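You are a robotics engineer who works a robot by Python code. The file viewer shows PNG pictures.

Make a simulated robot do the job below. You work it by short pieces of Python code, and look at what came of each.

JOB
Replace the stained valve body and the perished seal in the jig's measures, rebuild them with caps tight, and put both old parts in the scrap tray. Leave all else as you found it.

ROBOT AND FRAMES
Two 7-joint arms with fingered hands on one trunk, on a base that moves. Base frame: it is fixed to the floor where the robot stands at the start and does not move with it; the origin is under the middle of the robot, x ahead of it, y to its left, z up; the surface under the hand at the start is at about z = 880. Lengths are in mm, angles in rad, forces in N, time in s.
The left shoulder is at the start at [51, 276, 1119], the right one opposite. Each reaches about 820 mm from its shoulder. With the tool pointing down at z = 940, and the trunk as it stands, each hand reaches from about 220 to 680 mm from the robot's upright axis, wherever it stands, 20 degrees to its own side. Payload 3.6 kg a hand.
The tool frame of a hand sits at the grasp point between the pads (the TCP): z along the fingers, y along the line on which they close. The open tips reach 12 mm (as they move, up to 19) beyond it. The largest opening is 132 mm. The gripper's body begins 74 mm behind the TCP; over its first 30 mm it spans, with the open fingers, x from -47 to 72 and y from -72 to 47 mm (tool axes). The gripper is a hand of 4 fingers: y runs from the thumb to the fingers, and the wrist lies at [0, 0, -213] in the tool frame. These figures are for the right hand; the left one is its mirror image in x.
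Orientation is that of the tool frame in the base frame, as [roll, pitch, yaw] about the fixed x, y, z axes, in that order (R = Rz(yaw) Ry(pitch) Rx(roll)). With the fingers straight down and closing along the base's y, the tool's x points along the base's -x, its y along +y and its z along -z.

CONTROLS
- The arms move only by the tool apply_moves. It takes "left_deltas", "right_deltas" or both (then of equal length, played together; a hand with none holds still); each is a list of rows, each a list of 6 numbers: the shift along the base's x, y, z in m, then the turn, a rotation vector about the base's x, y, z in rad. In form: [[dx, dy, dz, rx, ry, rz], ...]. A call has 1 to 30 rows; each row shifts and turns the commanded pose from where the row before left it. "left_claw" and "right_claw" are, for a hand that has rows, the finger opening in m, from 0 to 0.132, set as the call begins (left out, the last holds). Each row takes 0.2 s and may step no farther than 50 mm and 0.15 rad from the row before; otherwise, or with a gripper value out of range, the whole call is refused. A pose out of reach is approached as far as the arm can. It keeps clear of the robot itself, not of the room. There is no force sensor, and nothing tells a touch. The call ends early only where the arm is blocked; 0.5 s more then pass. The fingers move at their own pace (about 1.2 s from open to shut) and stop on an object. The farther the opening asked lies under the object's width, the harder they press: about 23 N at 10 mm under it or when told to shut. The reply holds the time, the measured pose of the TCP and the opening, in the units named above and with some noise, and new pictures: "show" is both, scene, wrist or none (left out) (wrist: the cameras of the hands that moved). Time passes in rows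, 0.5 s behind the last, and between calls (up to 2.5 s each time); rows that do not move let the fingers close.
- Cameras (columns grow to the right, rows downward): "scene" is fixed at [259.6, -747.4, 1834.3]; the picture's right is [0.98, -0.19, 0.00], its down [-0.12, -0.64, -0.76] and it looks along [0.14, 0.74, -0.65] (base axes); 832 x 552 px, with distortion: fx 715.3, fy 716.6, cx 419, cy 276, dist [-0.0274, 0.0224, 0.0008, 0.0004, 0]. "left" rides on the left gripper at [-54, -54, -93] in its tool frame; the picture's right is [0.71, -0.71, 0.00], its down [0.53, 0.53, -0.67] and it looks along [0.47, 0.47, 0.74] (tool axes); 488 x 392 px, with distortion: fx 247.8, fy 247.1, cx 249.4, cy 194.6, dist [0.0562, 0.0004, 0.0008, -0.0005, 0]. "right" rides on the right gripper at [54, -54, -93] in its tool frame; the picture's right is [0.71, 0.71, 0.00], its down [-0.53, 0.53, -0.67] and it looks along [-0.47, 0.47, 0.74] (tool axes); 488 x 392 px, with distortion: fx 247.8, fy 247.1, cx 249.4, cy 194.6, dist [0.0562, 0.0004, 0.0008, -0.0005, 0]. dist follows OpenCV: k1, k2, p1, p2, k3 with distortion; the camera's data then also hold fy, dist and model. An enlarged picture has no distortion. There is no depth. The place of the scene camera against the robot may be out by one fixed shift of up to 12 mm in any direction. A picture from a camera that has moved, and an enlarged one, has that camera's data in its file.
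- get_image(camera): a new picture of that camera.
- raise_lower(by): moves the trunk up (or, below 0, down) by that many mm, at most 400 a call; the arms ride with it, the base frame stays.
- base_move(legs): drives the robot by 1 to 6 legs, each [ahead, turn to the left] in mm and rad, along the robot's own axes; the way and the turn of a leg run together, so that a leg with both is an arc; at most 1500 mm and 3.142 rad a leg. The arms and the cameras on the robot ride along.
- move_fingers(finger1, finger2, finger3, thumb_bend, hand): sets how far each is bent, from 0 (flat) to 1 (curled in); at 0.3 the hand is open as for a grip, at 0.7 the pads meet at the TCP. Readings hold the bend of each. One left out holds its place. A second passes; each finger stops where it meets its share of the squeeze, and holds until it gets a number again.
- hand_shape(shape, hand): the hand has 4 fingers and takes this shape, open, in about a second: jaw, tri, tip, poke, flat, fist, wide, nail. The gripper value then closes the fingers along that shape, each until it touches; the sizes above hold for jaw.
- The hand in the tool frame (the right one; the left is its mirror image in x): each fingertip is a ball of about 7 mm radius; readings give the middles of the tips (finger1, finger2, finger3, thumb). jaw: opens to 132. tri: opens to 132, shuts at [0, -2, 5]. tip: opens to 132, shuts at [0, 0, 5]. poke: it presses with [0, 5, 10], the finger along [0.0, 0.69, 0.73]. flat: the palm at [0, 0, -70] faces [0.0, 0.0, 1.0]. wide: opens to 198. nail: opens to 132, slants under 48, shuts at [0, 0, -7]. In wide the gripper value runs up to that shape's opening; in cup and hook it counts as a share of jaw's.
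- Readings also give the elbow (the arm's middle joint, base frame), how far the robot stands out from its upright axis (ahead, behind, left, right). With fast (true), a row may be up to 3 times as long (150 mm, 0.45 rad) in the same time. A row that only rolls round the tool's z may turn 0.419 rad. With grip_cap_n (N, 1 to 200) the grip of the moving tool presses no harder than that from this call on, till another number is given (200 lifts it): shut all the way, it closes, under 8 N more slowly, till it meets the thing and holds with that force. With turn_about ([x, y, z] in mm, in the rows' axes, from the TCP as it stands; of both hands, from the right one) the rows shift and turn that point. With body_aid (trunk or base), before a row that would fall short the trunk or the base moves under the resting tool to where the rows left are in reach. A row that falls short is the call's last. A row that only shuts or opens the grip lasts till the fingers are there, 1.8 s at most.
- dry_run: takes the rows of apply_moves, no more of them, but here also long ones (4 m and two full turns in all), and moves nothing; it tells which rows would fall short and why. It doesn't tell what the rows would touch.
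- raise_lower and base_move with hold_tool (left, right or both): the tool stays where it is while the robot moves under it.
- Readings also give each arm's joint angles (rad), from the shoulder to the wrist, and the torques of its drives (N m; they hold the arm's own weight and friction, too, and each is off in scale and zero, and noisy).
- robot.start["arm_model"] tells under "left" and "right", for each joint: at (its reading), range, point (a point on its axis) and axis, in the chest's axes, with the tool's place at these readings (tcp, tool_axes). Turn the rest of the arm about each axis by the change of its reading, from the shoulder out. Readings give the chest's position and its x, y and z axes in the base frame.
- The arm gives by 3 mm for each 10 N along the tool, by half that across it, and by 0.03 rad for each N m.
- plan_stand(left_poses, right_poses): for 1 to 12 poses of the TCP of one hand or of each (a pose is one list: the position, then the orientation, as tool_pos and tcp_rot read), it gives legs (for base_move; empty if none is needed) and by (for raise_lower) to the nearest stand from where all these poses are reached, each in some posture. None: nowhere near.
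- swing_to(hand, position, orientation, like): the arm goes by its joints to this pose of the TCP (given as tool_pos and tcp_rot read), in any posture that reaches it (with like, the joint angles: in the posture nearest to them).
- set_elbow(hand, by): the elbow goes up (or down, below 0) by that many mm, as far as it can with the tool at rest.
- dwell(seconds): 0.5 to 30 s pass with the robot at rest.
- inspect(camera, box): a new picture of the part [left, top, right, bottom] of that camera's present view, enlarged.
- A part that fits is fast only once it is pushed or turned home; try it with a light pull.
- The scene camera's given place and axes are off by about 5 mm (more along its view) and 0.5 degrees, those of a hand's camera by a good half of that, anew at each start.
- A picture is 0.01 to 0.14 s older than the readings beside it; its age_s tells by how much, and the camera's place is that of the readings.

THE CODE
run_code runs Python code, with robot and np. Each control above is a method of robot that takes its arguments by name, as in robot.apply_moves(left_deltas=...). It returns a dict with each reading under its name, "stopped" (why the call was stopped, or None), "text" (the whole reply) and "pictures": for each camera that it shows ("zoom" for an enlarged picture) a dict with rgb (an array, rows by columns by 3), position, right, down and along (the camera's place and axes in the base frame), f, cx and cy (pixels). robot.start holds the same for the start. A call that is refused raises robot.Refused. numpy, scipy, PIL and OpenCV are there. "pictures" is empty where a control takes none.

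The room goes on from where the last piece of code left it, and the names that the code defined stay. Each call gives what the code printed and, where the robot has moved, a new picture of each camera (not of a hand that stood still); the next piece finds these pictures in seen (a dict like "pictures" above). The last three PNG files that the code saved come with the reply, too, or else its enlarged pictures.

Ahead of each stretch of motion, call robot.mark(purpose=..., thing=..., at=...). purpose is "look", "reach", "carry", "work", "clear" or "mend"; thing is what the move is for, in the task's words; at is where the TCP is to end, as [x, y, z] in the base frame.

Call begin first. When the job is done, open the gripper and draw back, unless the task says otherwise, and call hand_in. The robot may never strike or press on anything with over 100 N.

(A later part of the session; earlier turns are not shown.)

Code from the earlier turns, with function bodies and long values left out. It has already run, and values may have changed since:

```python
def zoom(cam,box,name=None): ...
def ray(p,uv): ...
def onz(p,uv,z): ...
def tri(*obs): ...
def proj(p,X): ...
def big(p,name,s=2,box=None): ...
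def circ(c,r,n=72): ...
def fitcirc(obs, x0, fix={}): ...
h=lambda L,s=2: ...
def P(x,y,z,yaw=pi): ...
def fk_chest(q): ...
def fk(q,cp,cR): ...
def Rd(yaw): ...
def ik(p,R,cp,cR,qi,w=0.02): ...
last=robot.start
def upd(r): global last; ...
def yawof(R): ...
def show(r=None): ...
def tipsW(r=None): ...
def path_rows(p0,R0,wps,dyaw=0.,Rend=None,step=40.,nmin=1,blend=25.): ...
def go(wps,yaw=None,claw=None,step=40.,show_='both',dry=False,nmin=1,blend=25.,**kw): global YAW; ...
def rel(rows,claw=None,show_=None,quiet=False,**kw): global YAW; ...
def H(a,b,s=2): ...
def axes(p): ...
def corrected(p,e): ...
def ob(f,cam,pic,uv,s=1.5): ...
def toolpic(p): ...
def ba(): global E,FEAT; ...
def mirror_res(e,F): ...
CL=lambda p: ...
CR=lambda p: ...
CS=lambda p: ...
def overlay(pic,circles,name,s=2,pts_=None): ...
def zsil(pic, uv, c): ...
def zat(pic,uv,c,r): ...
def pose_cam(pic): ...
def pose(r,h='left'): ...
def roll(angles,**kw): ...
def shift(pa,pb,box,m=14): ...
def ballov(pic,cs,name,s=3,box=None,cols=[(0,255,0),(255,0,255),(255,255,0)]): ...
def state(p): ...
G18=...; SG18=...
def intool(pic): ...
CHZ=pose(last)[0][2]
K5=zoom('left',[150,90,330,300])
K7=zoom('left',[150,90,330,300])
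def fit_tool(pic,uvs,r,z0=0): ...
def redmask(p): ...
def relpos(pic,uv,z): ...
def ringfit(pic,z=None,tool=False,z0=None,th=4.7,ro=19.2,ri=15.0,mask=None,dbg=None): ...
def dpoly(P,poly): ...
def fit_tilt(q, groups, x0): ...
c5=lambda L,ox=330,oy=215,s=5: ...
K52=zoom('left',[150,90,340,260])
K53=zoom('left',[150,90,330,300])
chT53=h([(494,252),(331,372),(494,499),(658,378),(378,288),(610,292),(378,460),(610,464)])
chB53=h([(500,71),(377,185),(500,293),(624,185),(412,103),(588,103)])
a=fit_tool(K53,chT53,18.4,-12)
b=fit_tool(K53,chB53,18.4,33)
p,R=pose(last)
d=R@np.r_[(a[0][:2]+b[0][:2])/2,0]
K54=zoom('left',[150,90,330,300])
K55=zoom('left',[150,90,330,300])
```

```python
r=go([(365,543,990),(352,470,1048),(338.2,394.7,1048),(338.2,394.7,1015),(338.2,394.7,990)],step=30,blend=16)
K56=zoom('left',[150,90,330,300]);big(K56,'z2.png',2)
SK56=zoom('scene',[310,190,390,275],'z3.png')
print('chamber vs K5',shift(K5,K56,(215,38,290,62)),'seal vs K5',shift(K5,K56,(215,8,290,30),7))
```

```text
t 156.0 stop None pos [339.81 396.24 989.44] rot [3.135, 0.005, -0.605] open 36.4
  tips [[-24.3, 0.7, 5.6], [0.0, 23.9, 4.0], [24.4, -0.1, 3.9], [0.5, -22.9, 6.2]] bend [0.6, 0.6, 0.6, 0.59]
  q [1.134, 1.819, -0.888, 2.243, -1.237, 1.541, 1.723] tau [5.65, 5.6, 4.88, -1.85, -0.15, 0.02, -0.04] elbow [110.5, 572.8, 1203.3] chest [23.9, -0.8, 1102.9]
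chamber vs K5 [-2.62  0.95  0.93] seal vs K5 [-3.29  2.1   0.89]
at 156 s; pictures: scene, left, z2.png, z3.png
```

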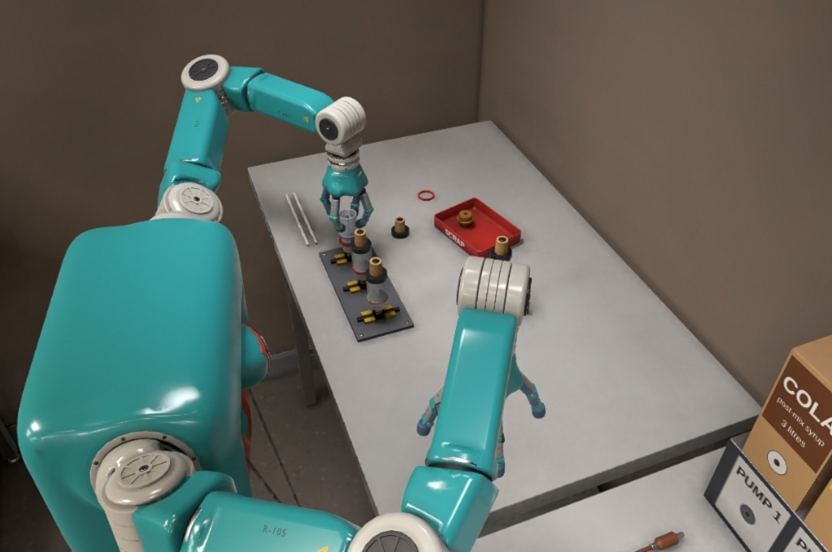

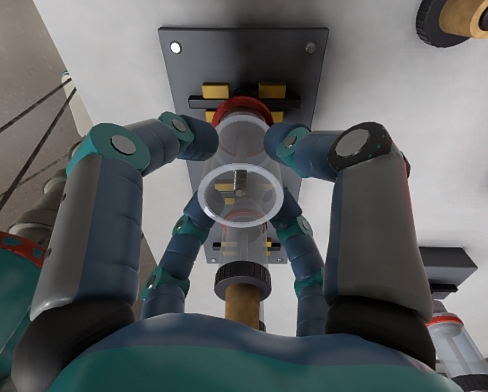

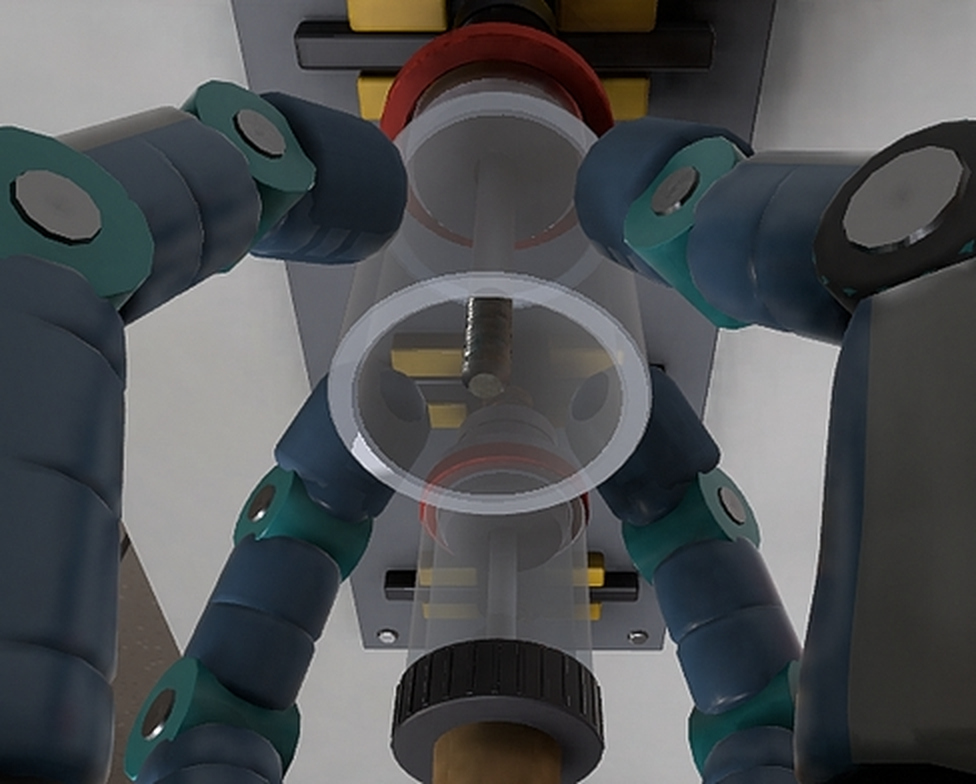

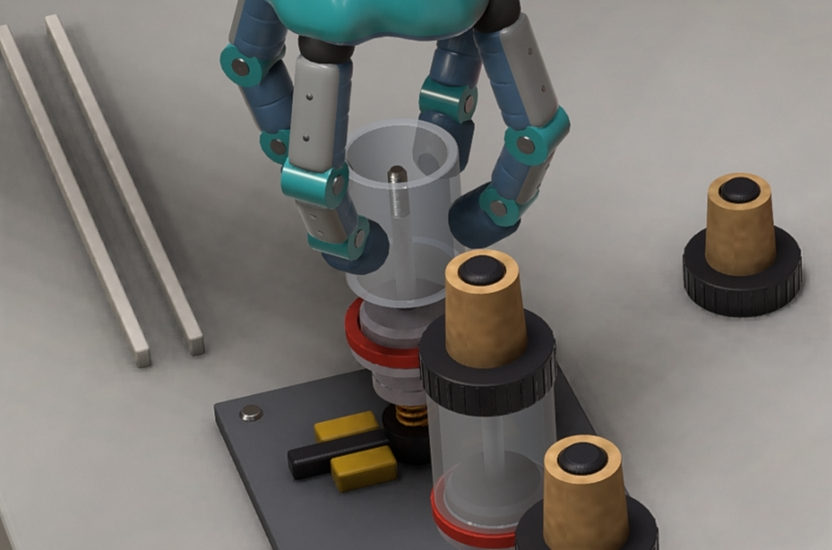

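```python
r=rel([[-0.7,-0.4,-6],[0,0,-3.5],[0,0,-3],[0,0,-3],[0,0,-1.5]],show_='wrist')
K57=zoom('left',[150,90,330,300]);big(K57,'z2.png',2)
SK57=zoom('scene',[310,190,390,275],'z3.png')
print(shift(K56,K57,(190,130,310,160)),CHZ)
```

```text
t 157.4 stop None pos [338.87 394.55 971.42] rot [3.135, 0.007, -0.607] open 36.3
  tips [[-24.3, 0.7, 5.6], [0.0, 23.9, 4.0], [23.8, 0.1, 5.6], [0.5, -22.9, 6.2]] bend [0.6, 0.6, 0.6, 0.59]
  q [1.1, 1.81, -0.908, 2.26, -1.278, 1.499, 1.733] tau [5.5, 5.91, 5.33, -1.62, -0.15, -0.06, -0.05] elbow [111.4, 576.1, 1201.5] chest [23.9, -0.9, 1102.9]
[0.   0.39 0.82] 972.0979566420576
at 157 s; pictures: scene, left, z2.png, z3.png
```

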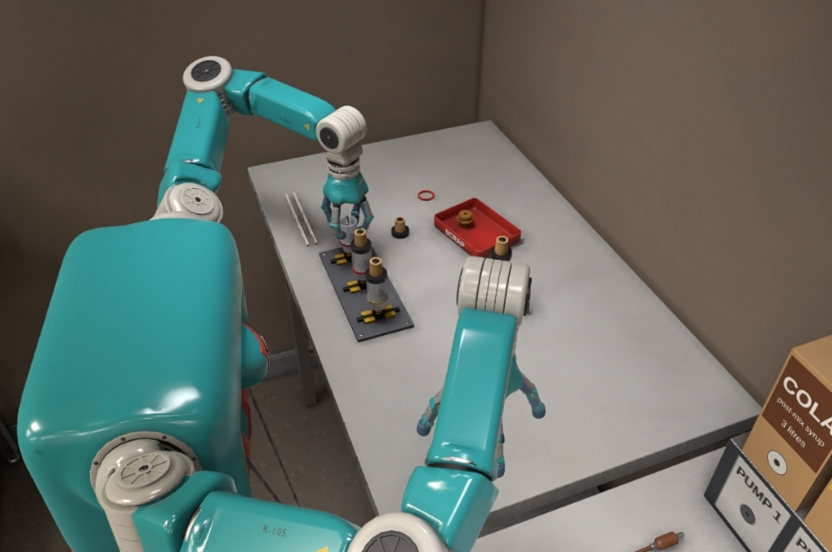

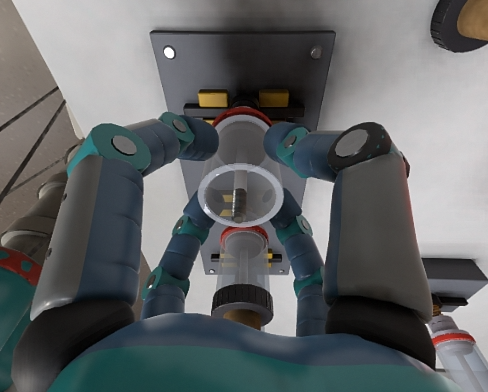

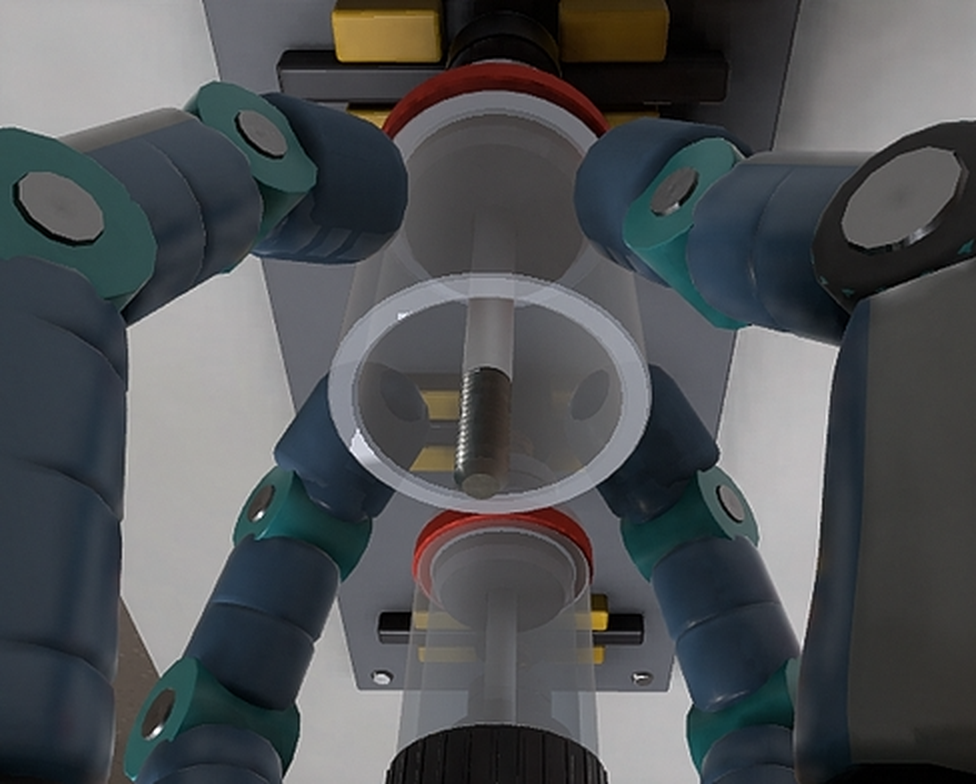

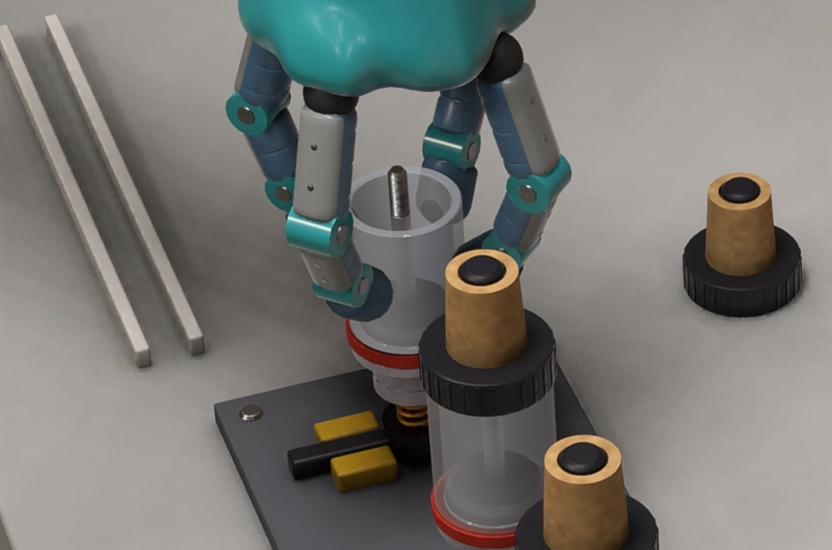

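```python
rel([[-0.4,0,-0.9]],quiet=True)
robot.mark(purpose='clear',thing='chamber of the rebuilt measure',at=[338,394.7,1026])
r=rel([[0,0,0]],claw=54,show_='wrist')
K58=zoom('left',[150,90,330,300]);big(K58,'z2.png',2)
SK58=zoom('scene',[310,190,390,275],'z3.png')
print('rim',shift(SG18,SK58,(362,222,440,245)),'stem',shift(SG18,SK58,(385,162,412,222)),'seal',shift(SG18,SK58,(385,345,418,378)))
robot.mark(purpose='reach',thing='cap of the rebuilt measure',at=[456,470.5,893.5])
r=go([(338,394.7,1028),(410,441,1022),(456,470.5,960),(456,470.5,900)],yaw=6.55,step=32,blend=16,claw=52)
K59=zoom('left',[150,90,330,270]);big(K59,'z1.png',2)
```

```text
t 159.3 stop None pos [338.49 395.93 971.28] rot [3.135, 0.007, -0.607] open 54.0
  tips [[-32.2, -0.8, 4.7], [-0.3, 33.9, 4.9], [32.9, -0.1, 5.8], [-0.1, -33.3, 4.9]] bend [0.54, 0.54, 0.54, 0.54]
  q [1.098, 1.812, -0.909, 2.262, -1.278, 1.496, 1.731] tau [5.82, 5.11, 4.97, -1.78, -0.14, 0.06, -0.01] elbow [111.4, 576.1, 1201.5] chest [23.9, -0.9, 1102.9]
rim [ 0.31 -0.13  0.98] stem [ 1.49 -1.35  0.94] seal [-0.08 -5.03  0.69]
t 161.7 stop None pos [454.94 468.44 899.23] rot [3.141, 0.001, 0.274] open 51.7
  tips [[-31.8, 0.3, 5.6], [-0.5, 32.0, 5.1], [32.6, -0.5, 5.4], [-0.1, -33.3, 4.9]] bend [0.54, 0.54, 0.55, 0.54]
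  q [1.077, 1.534, -1.07, 1.721, -1.471, 1.452, 2.292] tau [8.7, 6.99, 5.94, -0.79, 0.0, 0.04, -0.03] elbow [183.7, 565.4, 1146.3] chest [24.2, -1.1, 1102.9]
at 162 s; pictures: scene, left, z2.png, z3.png, z1.png
```

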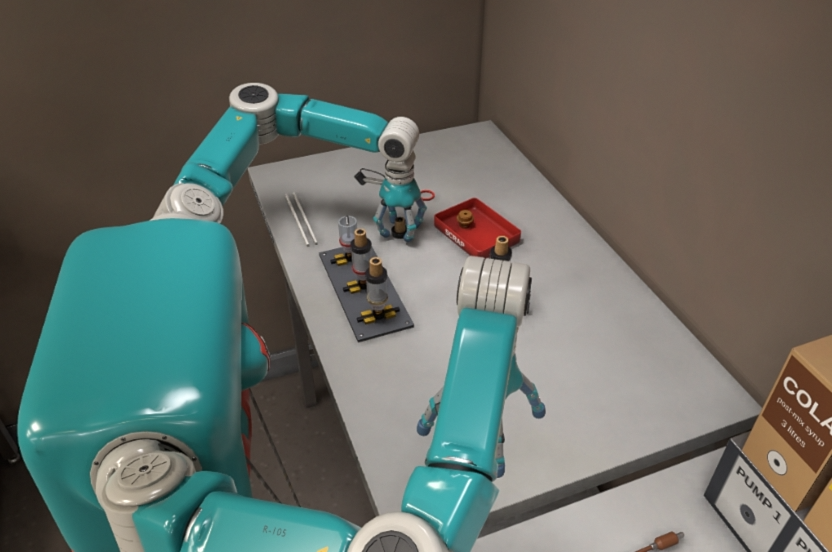

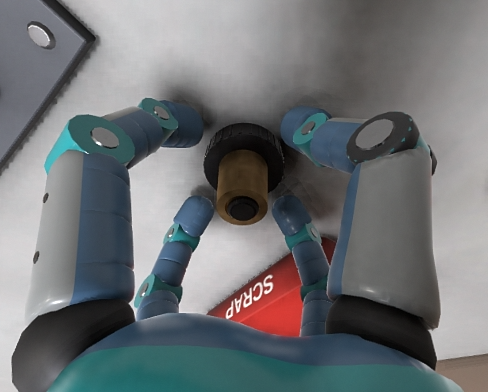

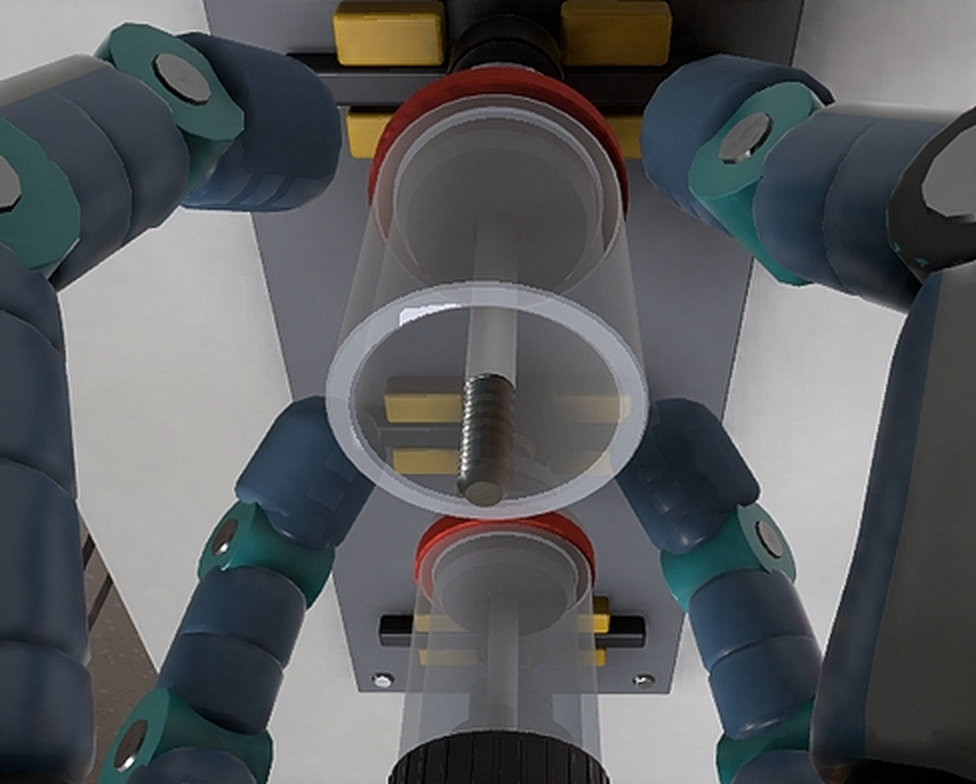

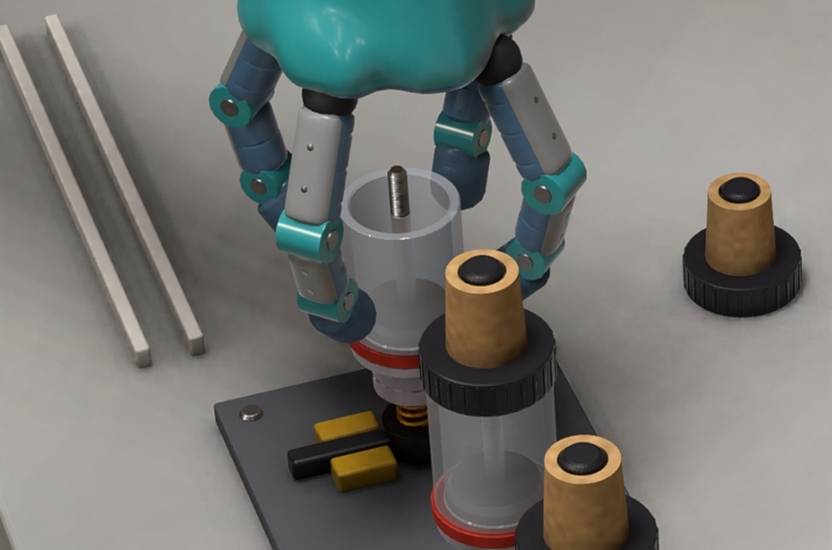

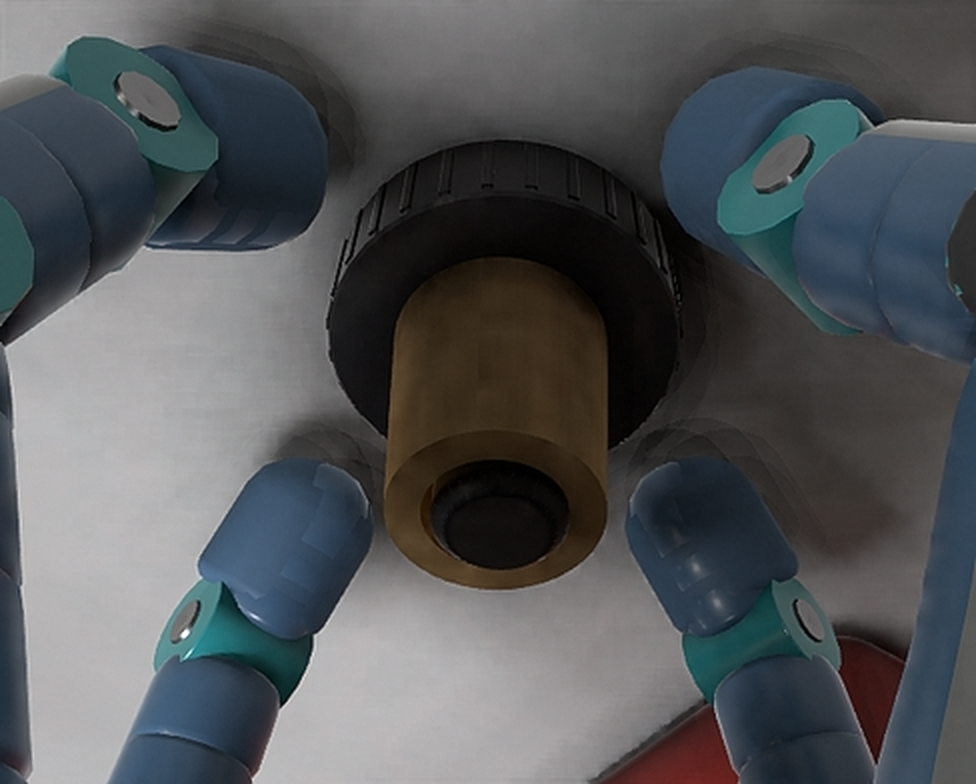

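```python
cT59=h([(505,195),(400,220),(345,275),(328,335),(355,410),(610,222),(665,280),(680,340),(650,415)])
a=fit_tool(K59,cT59,19.3,7);print(a,fitcirc([(CL(K59),cT59)],[456,470,892,19.3],{2:892}),pose_cam(K59)[0])
b=fitcirc([(CL(K59),cT59)],[456,470,892,19.3],{2:892})[0]
p,R=pose(last);d=(R@np.r_[a[0][:2],0])[:2]*0.5+(b[:2]-pose_cam(K59)[0][:2])*0.5;print(d)
r=rel([[d[0]*0.85,d[1]*0.85,-4],[0,0,893.2-p[2]+4]],claw=46,show_='wrist')
K60=zoom('left',[150,90,330,270]);big(K60,'z1.png',2)
robot.mark(purpose='carry',thing='cap of the rebuilt measure',at=[338,394.7,1001])
r=rel([[0,0,0],[0,0,0],[0,0,0]],claw=0,grip_cap_n=7,show_='wrist')
K61=zoom('left',[150,90,330,270]);big(K61,'z2.png',2)
```

```text
(array([ 0.1 , -0.96,  7.42, 19.3 ]), 0.12) (array([455.17, 469.03, 892.  ,  19.26]), 0.11) [455.48 467.99 899.17]
[-0.24  1.  ]
t 162.5 stop None pos [455.5  470.63 893.38] rot [3.141, 0.001, 0.272] open 44.4
  tips [[-27.4, -0.3, 4.5], [-0.3, 27.5, 4.8], [27.1, 0.1, 4.4], [-0.8, -29.9, 5.0]] bend [0.58, 0.57, 0.58, 0.56]
  q [1.065, 1.532, -1.075, 1.717, -1.477, 1.44, 2.285] tau [8.4, 6.85, 5.64, -1.21, -0.16, -0.02, 0.05] elbow [182.5, 565.5, 1142.5] chest [24.3, -1.2, 1102.9]
t 163.9 stop None pos [455.5  470.62 893.38] rot [3.141, 0.001, 0.272] open 36.0
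  tips [[-24.5, 0.3, 5.1], [-0.4, 23.9, 5.1], [23.6, 0.2, 5.0], [0.2, -22.6, 4.8]] bend [0.6, 0.6, 0.6, 0.59]
  q [1.065, 1.532, -1.075, 1.717, -1.477, 1.44, 2.285] tau [9.15, 6.91, 5.92, -0.92, -0.13, 0.07, 0.0] elbow [182.5, 565.5, 1142.5] chest [24.3, -1.1, 1102.9]
at 164 s; pictures: scene, left, z1.png, z2.png
```

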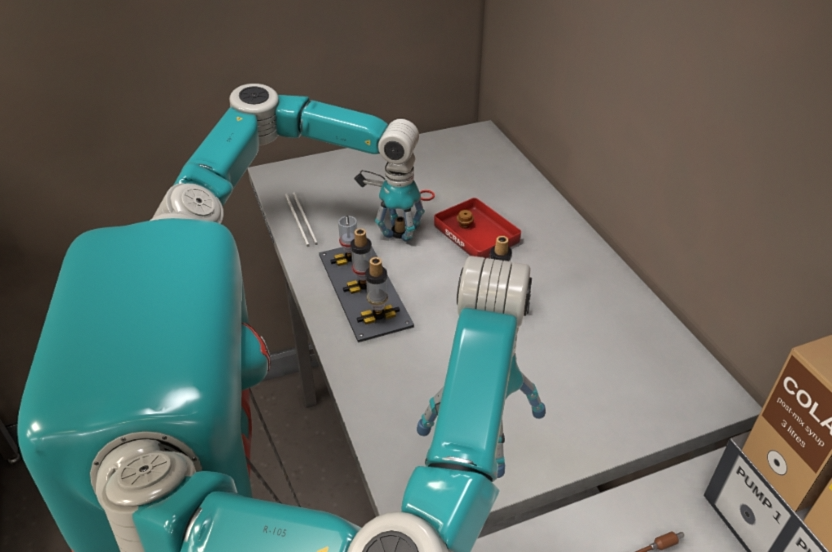

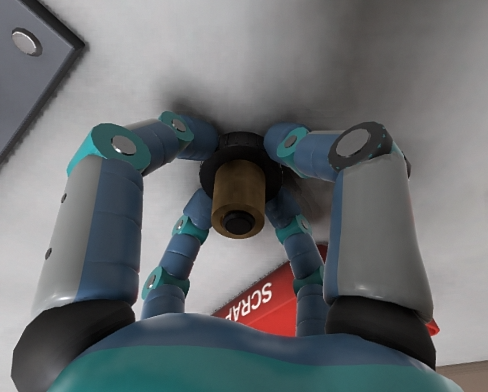

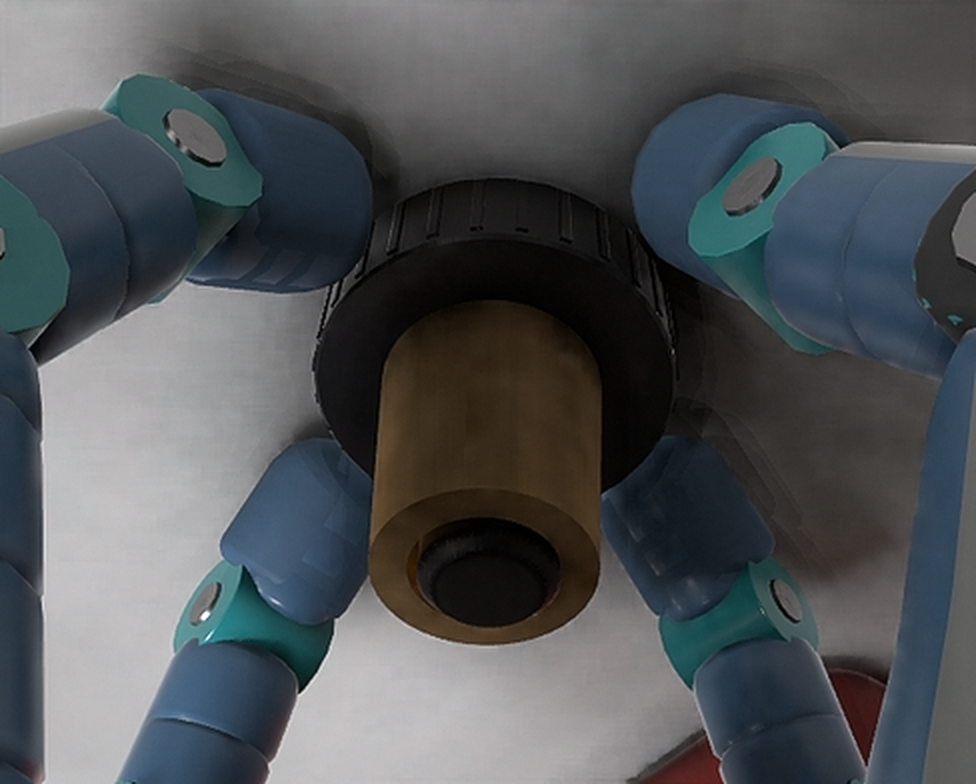

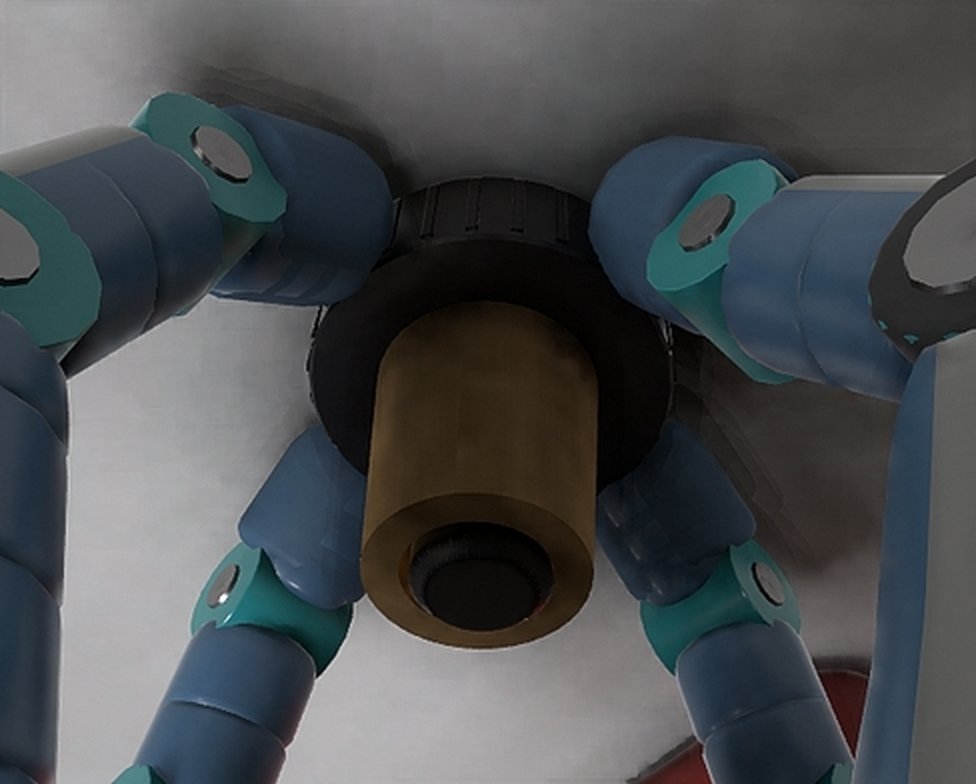

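```python
r=go([(455.5,470.5,975),(405,438,1034),(338,394.8,1034),(338,394.8,1015)],yaw=6.75,step=30,blend=16)
K62=zoom('left',[165,30,325,240]);big(K62,'z2.png',2)
SK62=zoom('scene',[310,190,390,275],'z3.png')
print(pose_cam(K62)[0],shift(G18,K62,(190,325,285,388)))
```

```text
t 166.4 stop None pos [ 337.76  394.08 1015.2 ] rot [-3.141, 0.002, 0.466] open 36.0
  tips [[-24.5, 0.3, 5.1], [-0.4, 23.9, 5.1], [23.6, 0.2, 5.0], [-0.7, -22.5, 4.0]] bend [0.6, 0.6, 0.6, 0.59]
  q [1.272, 1.829, -0.946, 2.224, -1.183, 1.6, 2.794] tau [5.15, 4.49, 4.86, -2.85, -0.01, 0.01, -0.09] elbow [112.4, 573.8, 1209.6] chest [24.2, -1.3, 1103.0]
[ 338.12  394.15 1014.99] [-0.1   1.4   0.96]
at 166 s; pictures: scene, left, z2.png, z3.png
```

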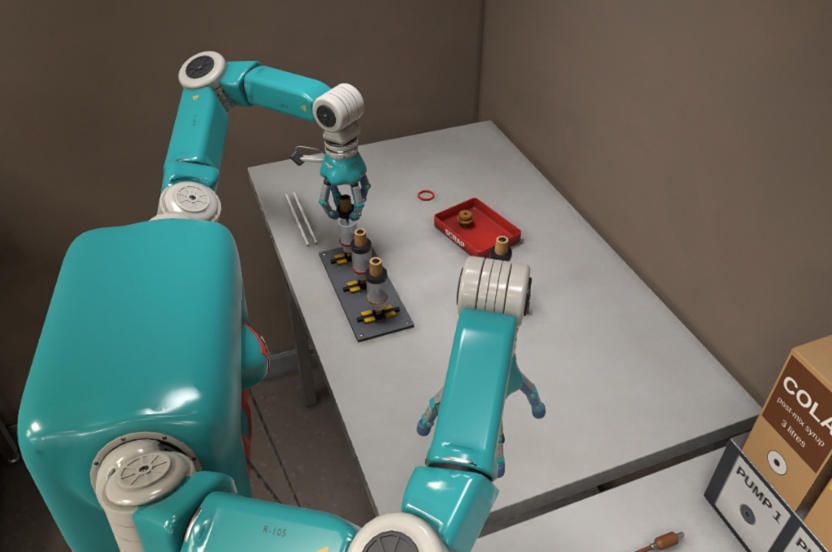

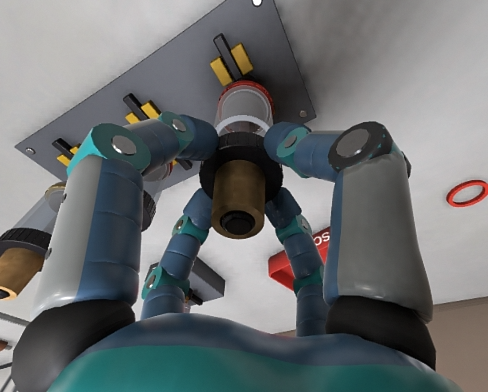

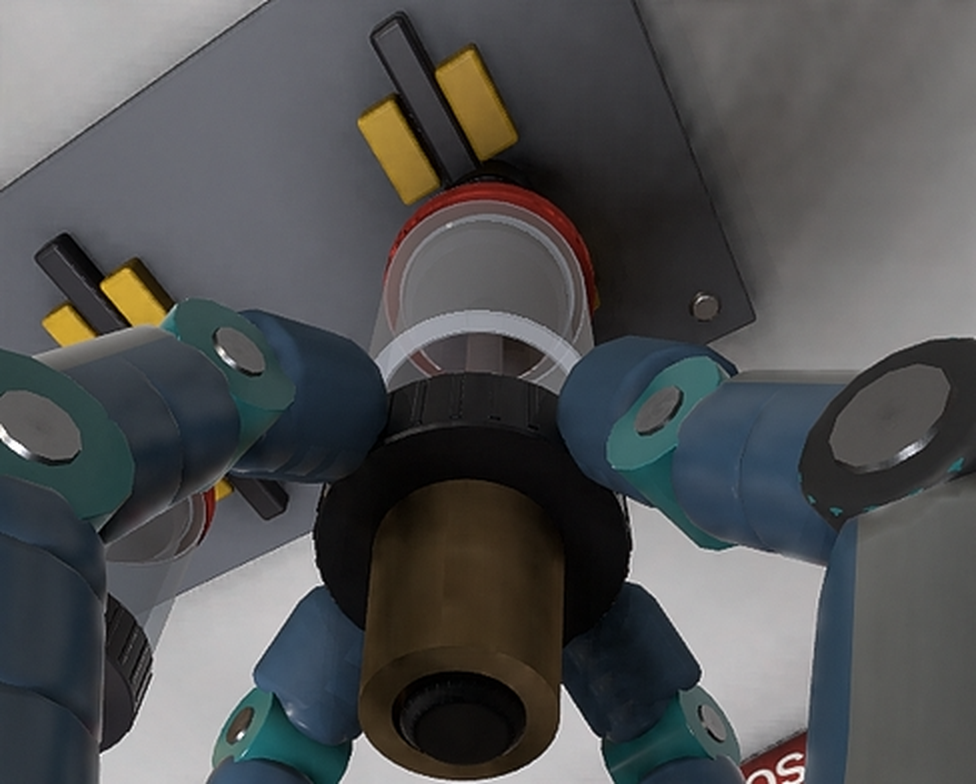

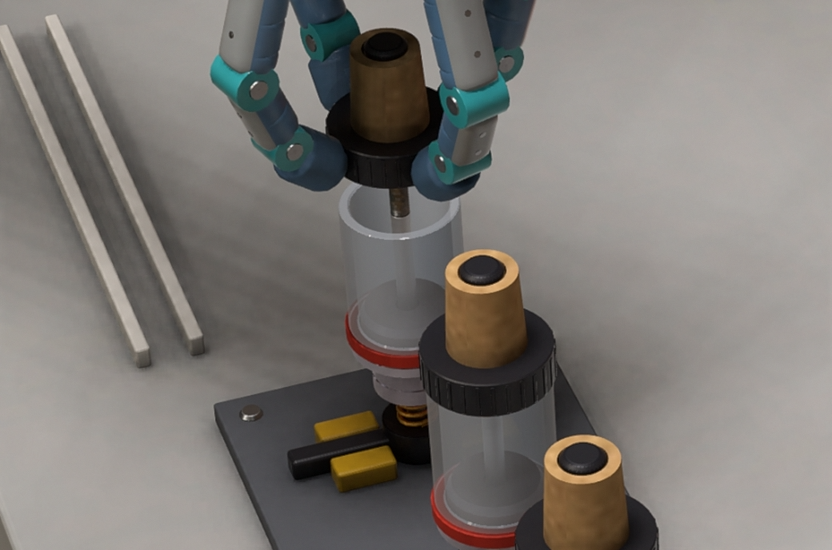

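```python
cT62=h([(475,426),(400,438),(335,485),(315,535),(340,603),(550,441),(612,488),(630,545),(600,615)])
a=fitcirc([(CL(K62),cT62)],[338,394.5,1014,19.3],{3:19.3});print('ring top',a)
zt=pose_cam(K62)[0][2]-0.9
print(fitcirc([(CL(K62),cT62)],[338,394.5,zt,19.3],{2:zt}))
print('both',fitcirc([(CL(K62),cT62),(CS(SK62),[(326,122),(333,104),(346,93),(360,151),(390,156),(415,152)])],[338,394.5,1014,19.3]))
print('button',tri((CL(K62),H(464,731)),(CS(SK62),(384,42))))
print('stem',tri((CL(K58),H(484,493)),(CS(SK58),(397.5,168.5))),onz(CS(SK58),(397.5,168.5),996.7))
print('chamber rim',fitcirc([(CL(K62),h([(486,309),(420,325),(380,365),(550,330),(590,375)])),(CS(SK62),[(339,203),(461,204),(400,239),(360,230),(440,231)])],[338,394.5,984,18.4]))
```

```text
ring top (array([ 339.3 ,  393.29, 1012.61,   19.3 ]), 0.29)
(array([ 338.21,  393.72, 1014.09,   18.98]), 0.28)
both (array([ 336.99,  394.17, 1015.83,   18.79]), 0.35)
button (array([ 337.03,  394.07, 1043.32]), [0.1, 0.1])
stem (array([338.16, 395.58, 996.05]), [0.0, 0.0]) [338.08 394.68 996.7 ]
chamber rim (array([338.35, 394.27, 984.06,  18.33]), 0.46)
at 166 s; pictures: none, as the robot has not moved
```

```python
r=rel([[0.7,0.6,-4],[0,0,-3],[0,0,-3]],show_='wrist')
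K63=zoom('left',[165,30,325,240]);big(K63,'z2.png',2)
SK63=zoom('scene',[310,190,390,275],'z3.png')
print(pose_cam(K63)[0],shift(K62,K63,(190,325,285,380),10),*state(SK63))
```

```text
t 167.2 stop None pos [ 338.14  395.54 1004.94] rot [-3.141, 0.004, 0.465] open 36.0
  tips [[-24.5, 0.3, 5.1], [-0.4, 23.9, 5.1], [23.6, 0.2, 5.0], [-0.7, -22.5, 4.0]] bend [0.6, 0.6, 0.6, 0.59]
  q [1.251, 1.829, -0.958, 2.232, -1.203, 1.574, 2.793] tau [5.25, 5.29, 4.65, -2.09, -0.23, 0.08, 0.0] elbow [110.7, 571.2, 1209.7] chest [24.2, -1.1, 1103.0]
[ 338.69  395.17 1005.19] [ 0.02 -0.03  1.  ] cork [  2.49 -23.31   0.81] seal [ 2.13 -0.22  0.7 ] spring [ 1.7  -0.62  0.86]
at 167 s; pictures: scene, left, z2.png, z3.png
```

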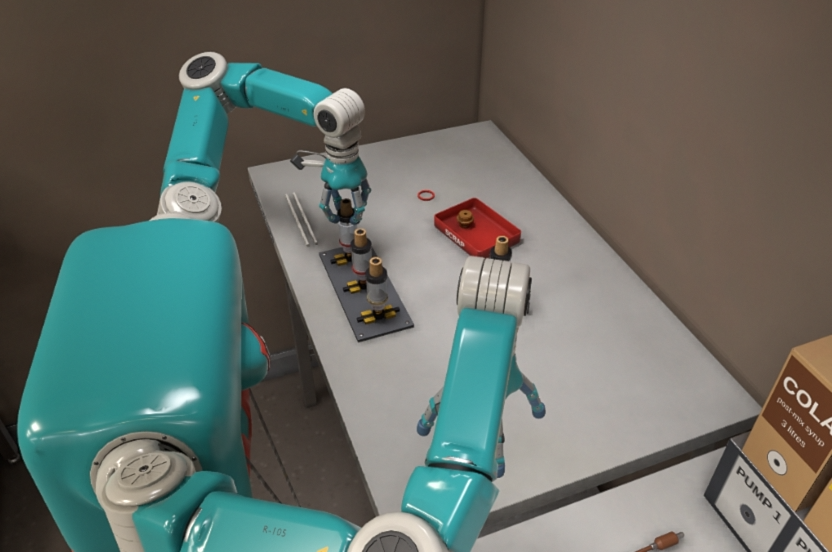

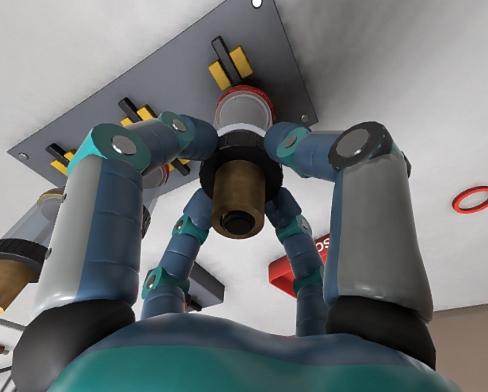

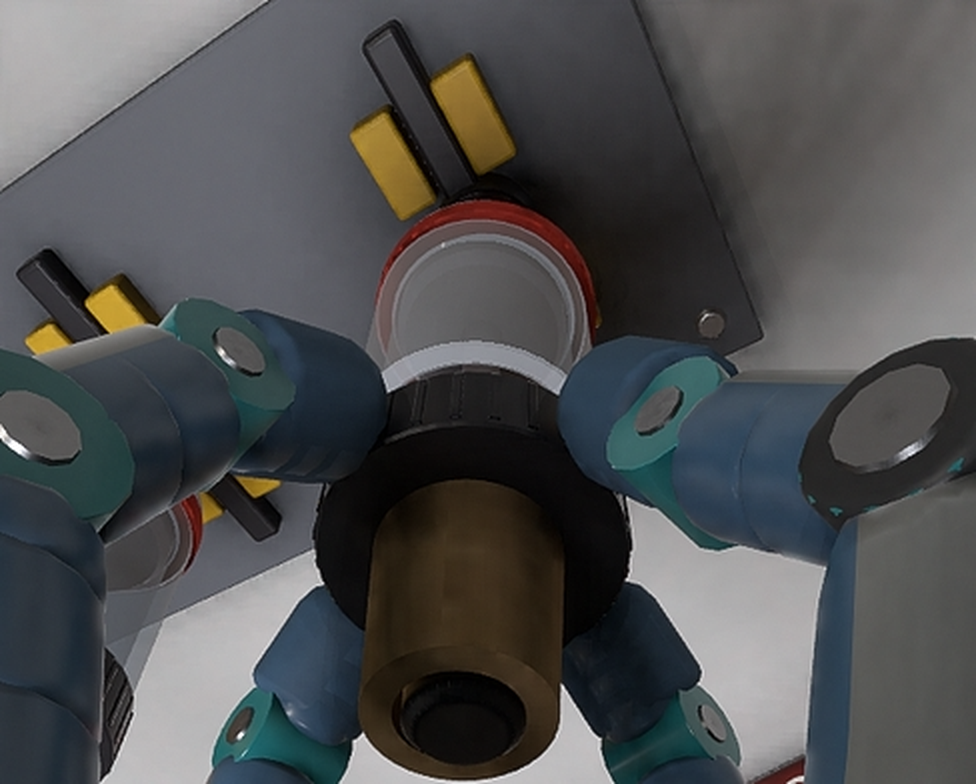

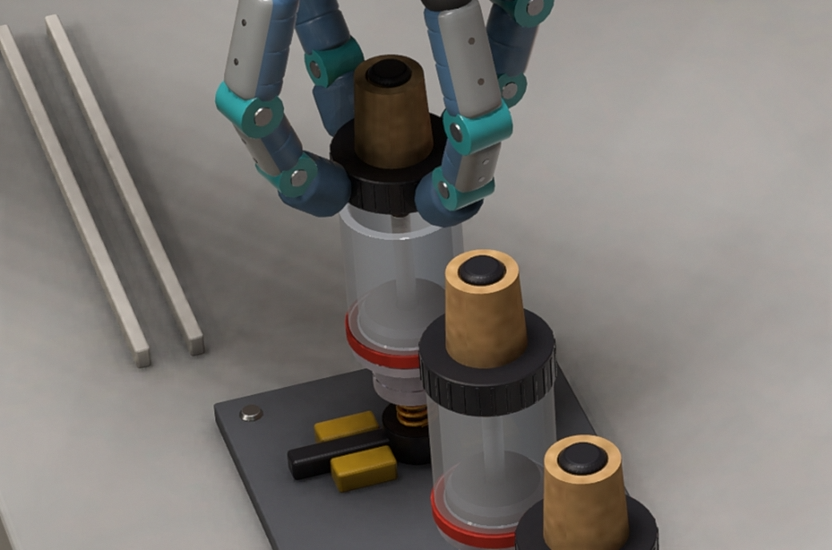

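```python
robot.mark(purpose='work',thing='cap of the rebuilt measure',at=[338,394.8,996])
r=rel([[0,-0.3,-3],[0,0,-2.7]],show_='wrist')
K64=zoom('left',[165,30,325,240])
SK64=zoom('scene',[310,190,390,275],'z1.png')
print(pose_cam(K64)[0],shift(K62,K64,(190,325,285,380),10),*state(SK64))
r=rel([[0,0,-0.4,-0.14]]+[[0,0,0,a] for a in [-0.3]+[-0.38]*6+[-0.25]],show_='wrist')
K65=zoom('left',[165,30,325,240]);big(K65,'z2.png',2)
SK65=zoom('scene',[310,190,390,275],'z3.png')
print(pose_cam(K65)[0],shift(K62,K65,(190,325,285,380),10),*state(SK65))
```

```text
t 167.8 stop None pos [ 339.2   395.47 1000.93] rot [-3.141, 0.004, 0.466] open 36.0
  tips [[-24.5, 0.3, 5.1], [-0.4, 23.9, 5.1], [23.6, 0.2, 5.0], [-0.7, -22.5, 4.0]] bend [0.6, 0.6, 0.6, 0.59]
  q [1.241, 1.826, -0.963, 2.239, -1.215, 1.56, 2.796] tau [5.14, 3.68, 5.12, -2.17, -0.33, -0.07, 0.02] elbow [109.7, 574.6, 1207.6] chest [24.1, -1.1, 1103.0]
[ 339.31  395.33 1000.96] [ 0.6  -0.29  0.97] cork [ 4.86 -8.74  0.81] seal [ 2.81 -0.19  0.68] spring [ 1.94 -0.91  0.88]
t 170.4 stop None pos [ 338.29  395.42 1000.61] rot [-3.137, -0.002, -2.504] open 34.7
  tips [[-24.5, 0.3, 5.1], [-0.4, 23.9, 5.1], [23.6, 0.2, 5.0], [-0.4, -23.1, 4.7]] bend [0.6, 0.6, 0.6, 0.6]
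  q [1.213, 1.831, -0.934, 2.243, -1.213, 1.557, -0.175] tau [5.82, 4.3, 4.69, -2.68, -0.17, 0.08, -0.03] elbow [111.5, 574.5, 1206.8] chest [24.3, -1.1, 1102.6]
[ 337.87  395.43 1000.71] [10.   -1.    0.61] cork [ 5.03 -9.63  0.96] seal [ 3.09 -0.26  0.72] spring [ 2.82 -0.15  0.88]
at 170 s; pictures: scene, left, z1.png, z2.png, z3.png
```

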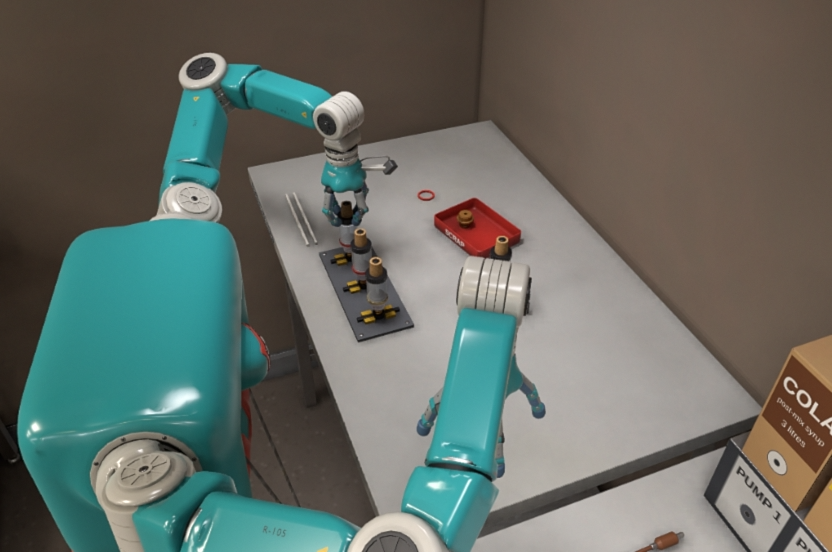

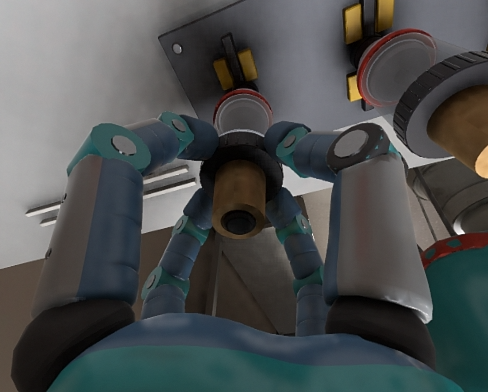

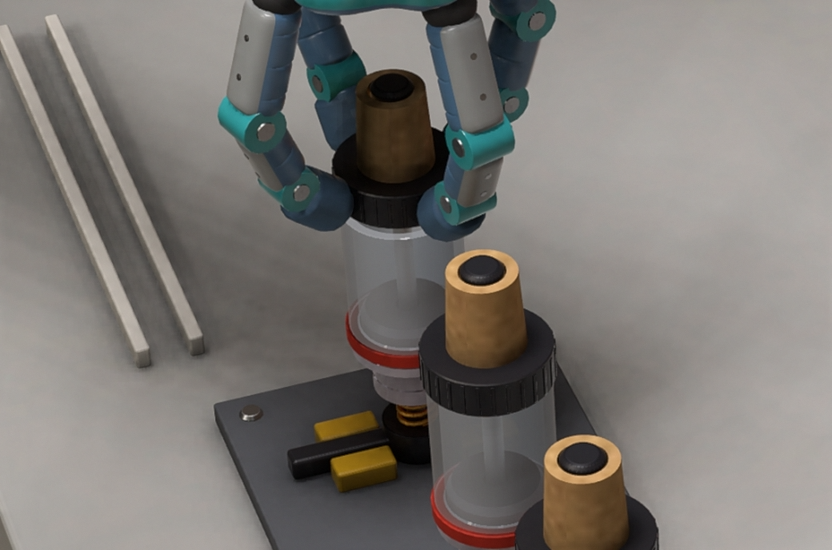

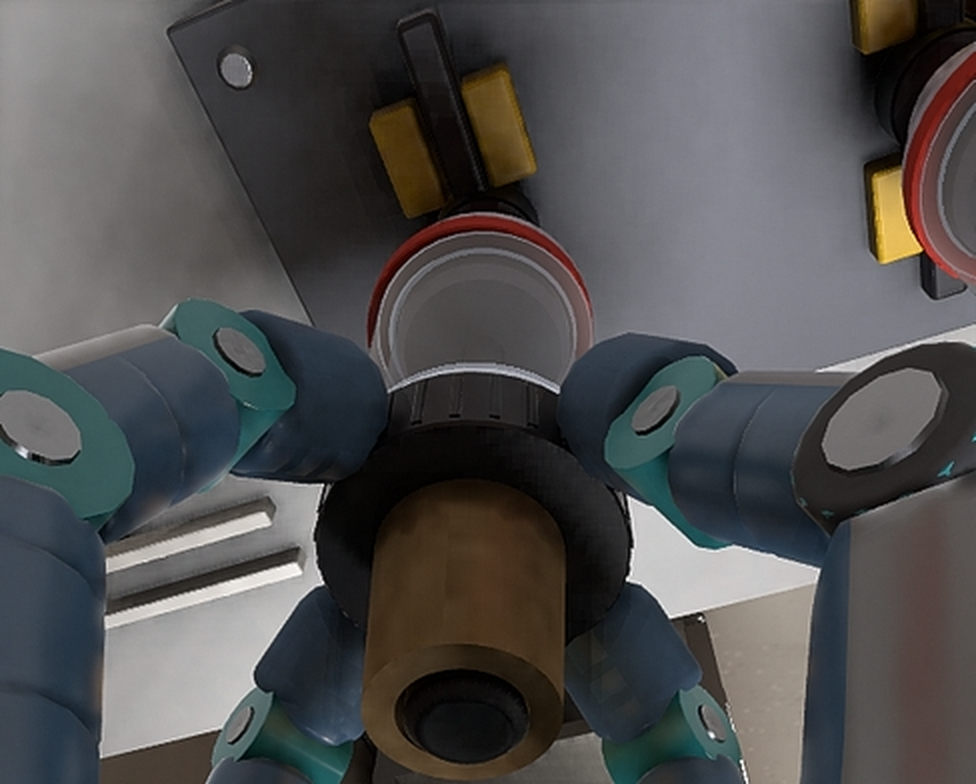

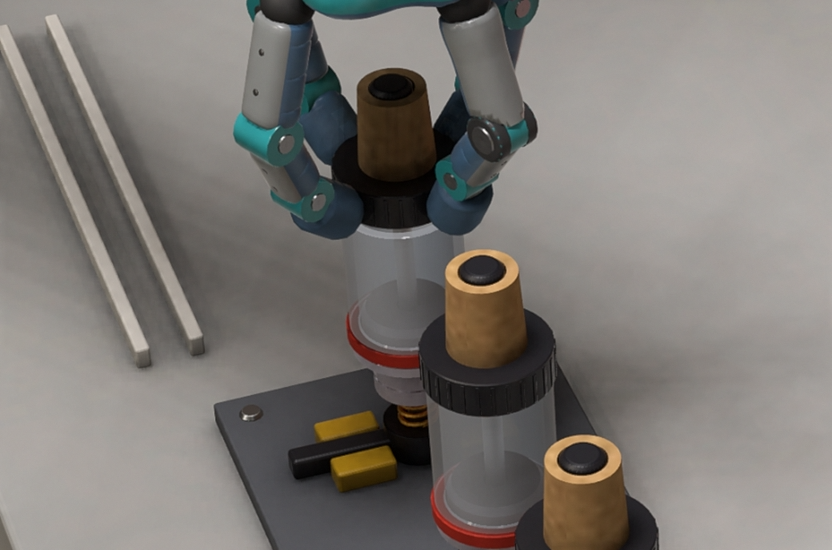

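```python
r=rel([[-0.5,-0.6,-0.4,-0.14]]+[[0,0,0,a] for a in [-0.3]+[-0.39]*5+[-0.25]],quiet=True)
def rewind(sign,dxyz=(0,0,0),claw=50,n=12,**kw):
    rel([[0,0,0]],claw=claw,quiet=True)
    return rel([[*dxyz,0.14*sign]]+[[0,0,0,a*sign] for a in [0.3]+[0.41]*n+[0.25]],**kw)
def stroke(sign,dz=0,n=12,**kw):
    return rel([[0,0,dz,0.14*sign]]+[[0,0,0,a*sign] for a in [0.3]+[0.41]*n+[0.25]],**kw)
r=rewind(+1,(0,0,-1.0),show_='wrist')
SK66=zoom('scene',[310,190,390,275],'z1.png');print(pose_cam(r['pictures']['left'])[0],*state(SK66))
rel([[0,0,0],[0,0,0]],claw=0,grip_cap_n=8,quiet=True)
r=stroke(-1,-0.8,show_='wrist')
SK67=zoom('scene',[310,190,390,275],'z2.png');print(pose_cam(r['pictures']['left'])[0],*state(SK67))
K67=zoom('left',[150,90,330,270]);big(K67,'z3.png',2)
```

```text
t 177.2 stop None pos [339.24 395.01 998.51] rot [-3.137, -0.001, 0.468] open 50.3
  tips [[-31.8, 0.1, 5.1], [-0.8, 32.3, 5.1], [32.1, 0.5, 4.5], [0.3, -31.9, 4.8]] bend [0.55, 0.55, 0.55, 0.55]
  q [1.213, 1.824, -0.937, 2.244, -1.222, 1.56, 2.803] tau [5.58, 4.83, 5.2, -2.11, -0.04, 0.06, -0.01] elbow [114.8, 574.7, 1208.4] chest [24.7, -0.9, 1101.0]
[339.78 394.41 998.92] cork [ 4.27 -5.32  0.9 ] seal [2.35 0.63 0.68] spring [1.98 0.34 0.86]
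t 182.1 stop None pos [338.09 394.65 996.95] rot [-3.138, 0.002, 1.138] open 35.0
  tips [[-24.4, 0.1, 4.3], [-0.4, 24.3, 5.3], [23.8, -0.3, 5.3], [-0.3, -23.5, 4.7]] bend [0.6, 0.59, 0.6, 0.6]
  q [1.07, 1.808, -0.789, 2.241, -1.227, 1.573, -2.801] tau [6.53, 4.96, 5.35, -1.75, 0.09, 0.12, 0.01] elbow [113.7, 573.8, 1202.5] chest [23.4, -0.9, 1104.7]
[338.07 394.9  996.8 ] cork [ 8.08 -1.63  0.8 ] seal [2.32 0.73 0.65] spring [2.5  0.34 0.85]
at 182 s; pictures: scene, left, z1.png, z2.png, z3.png
```

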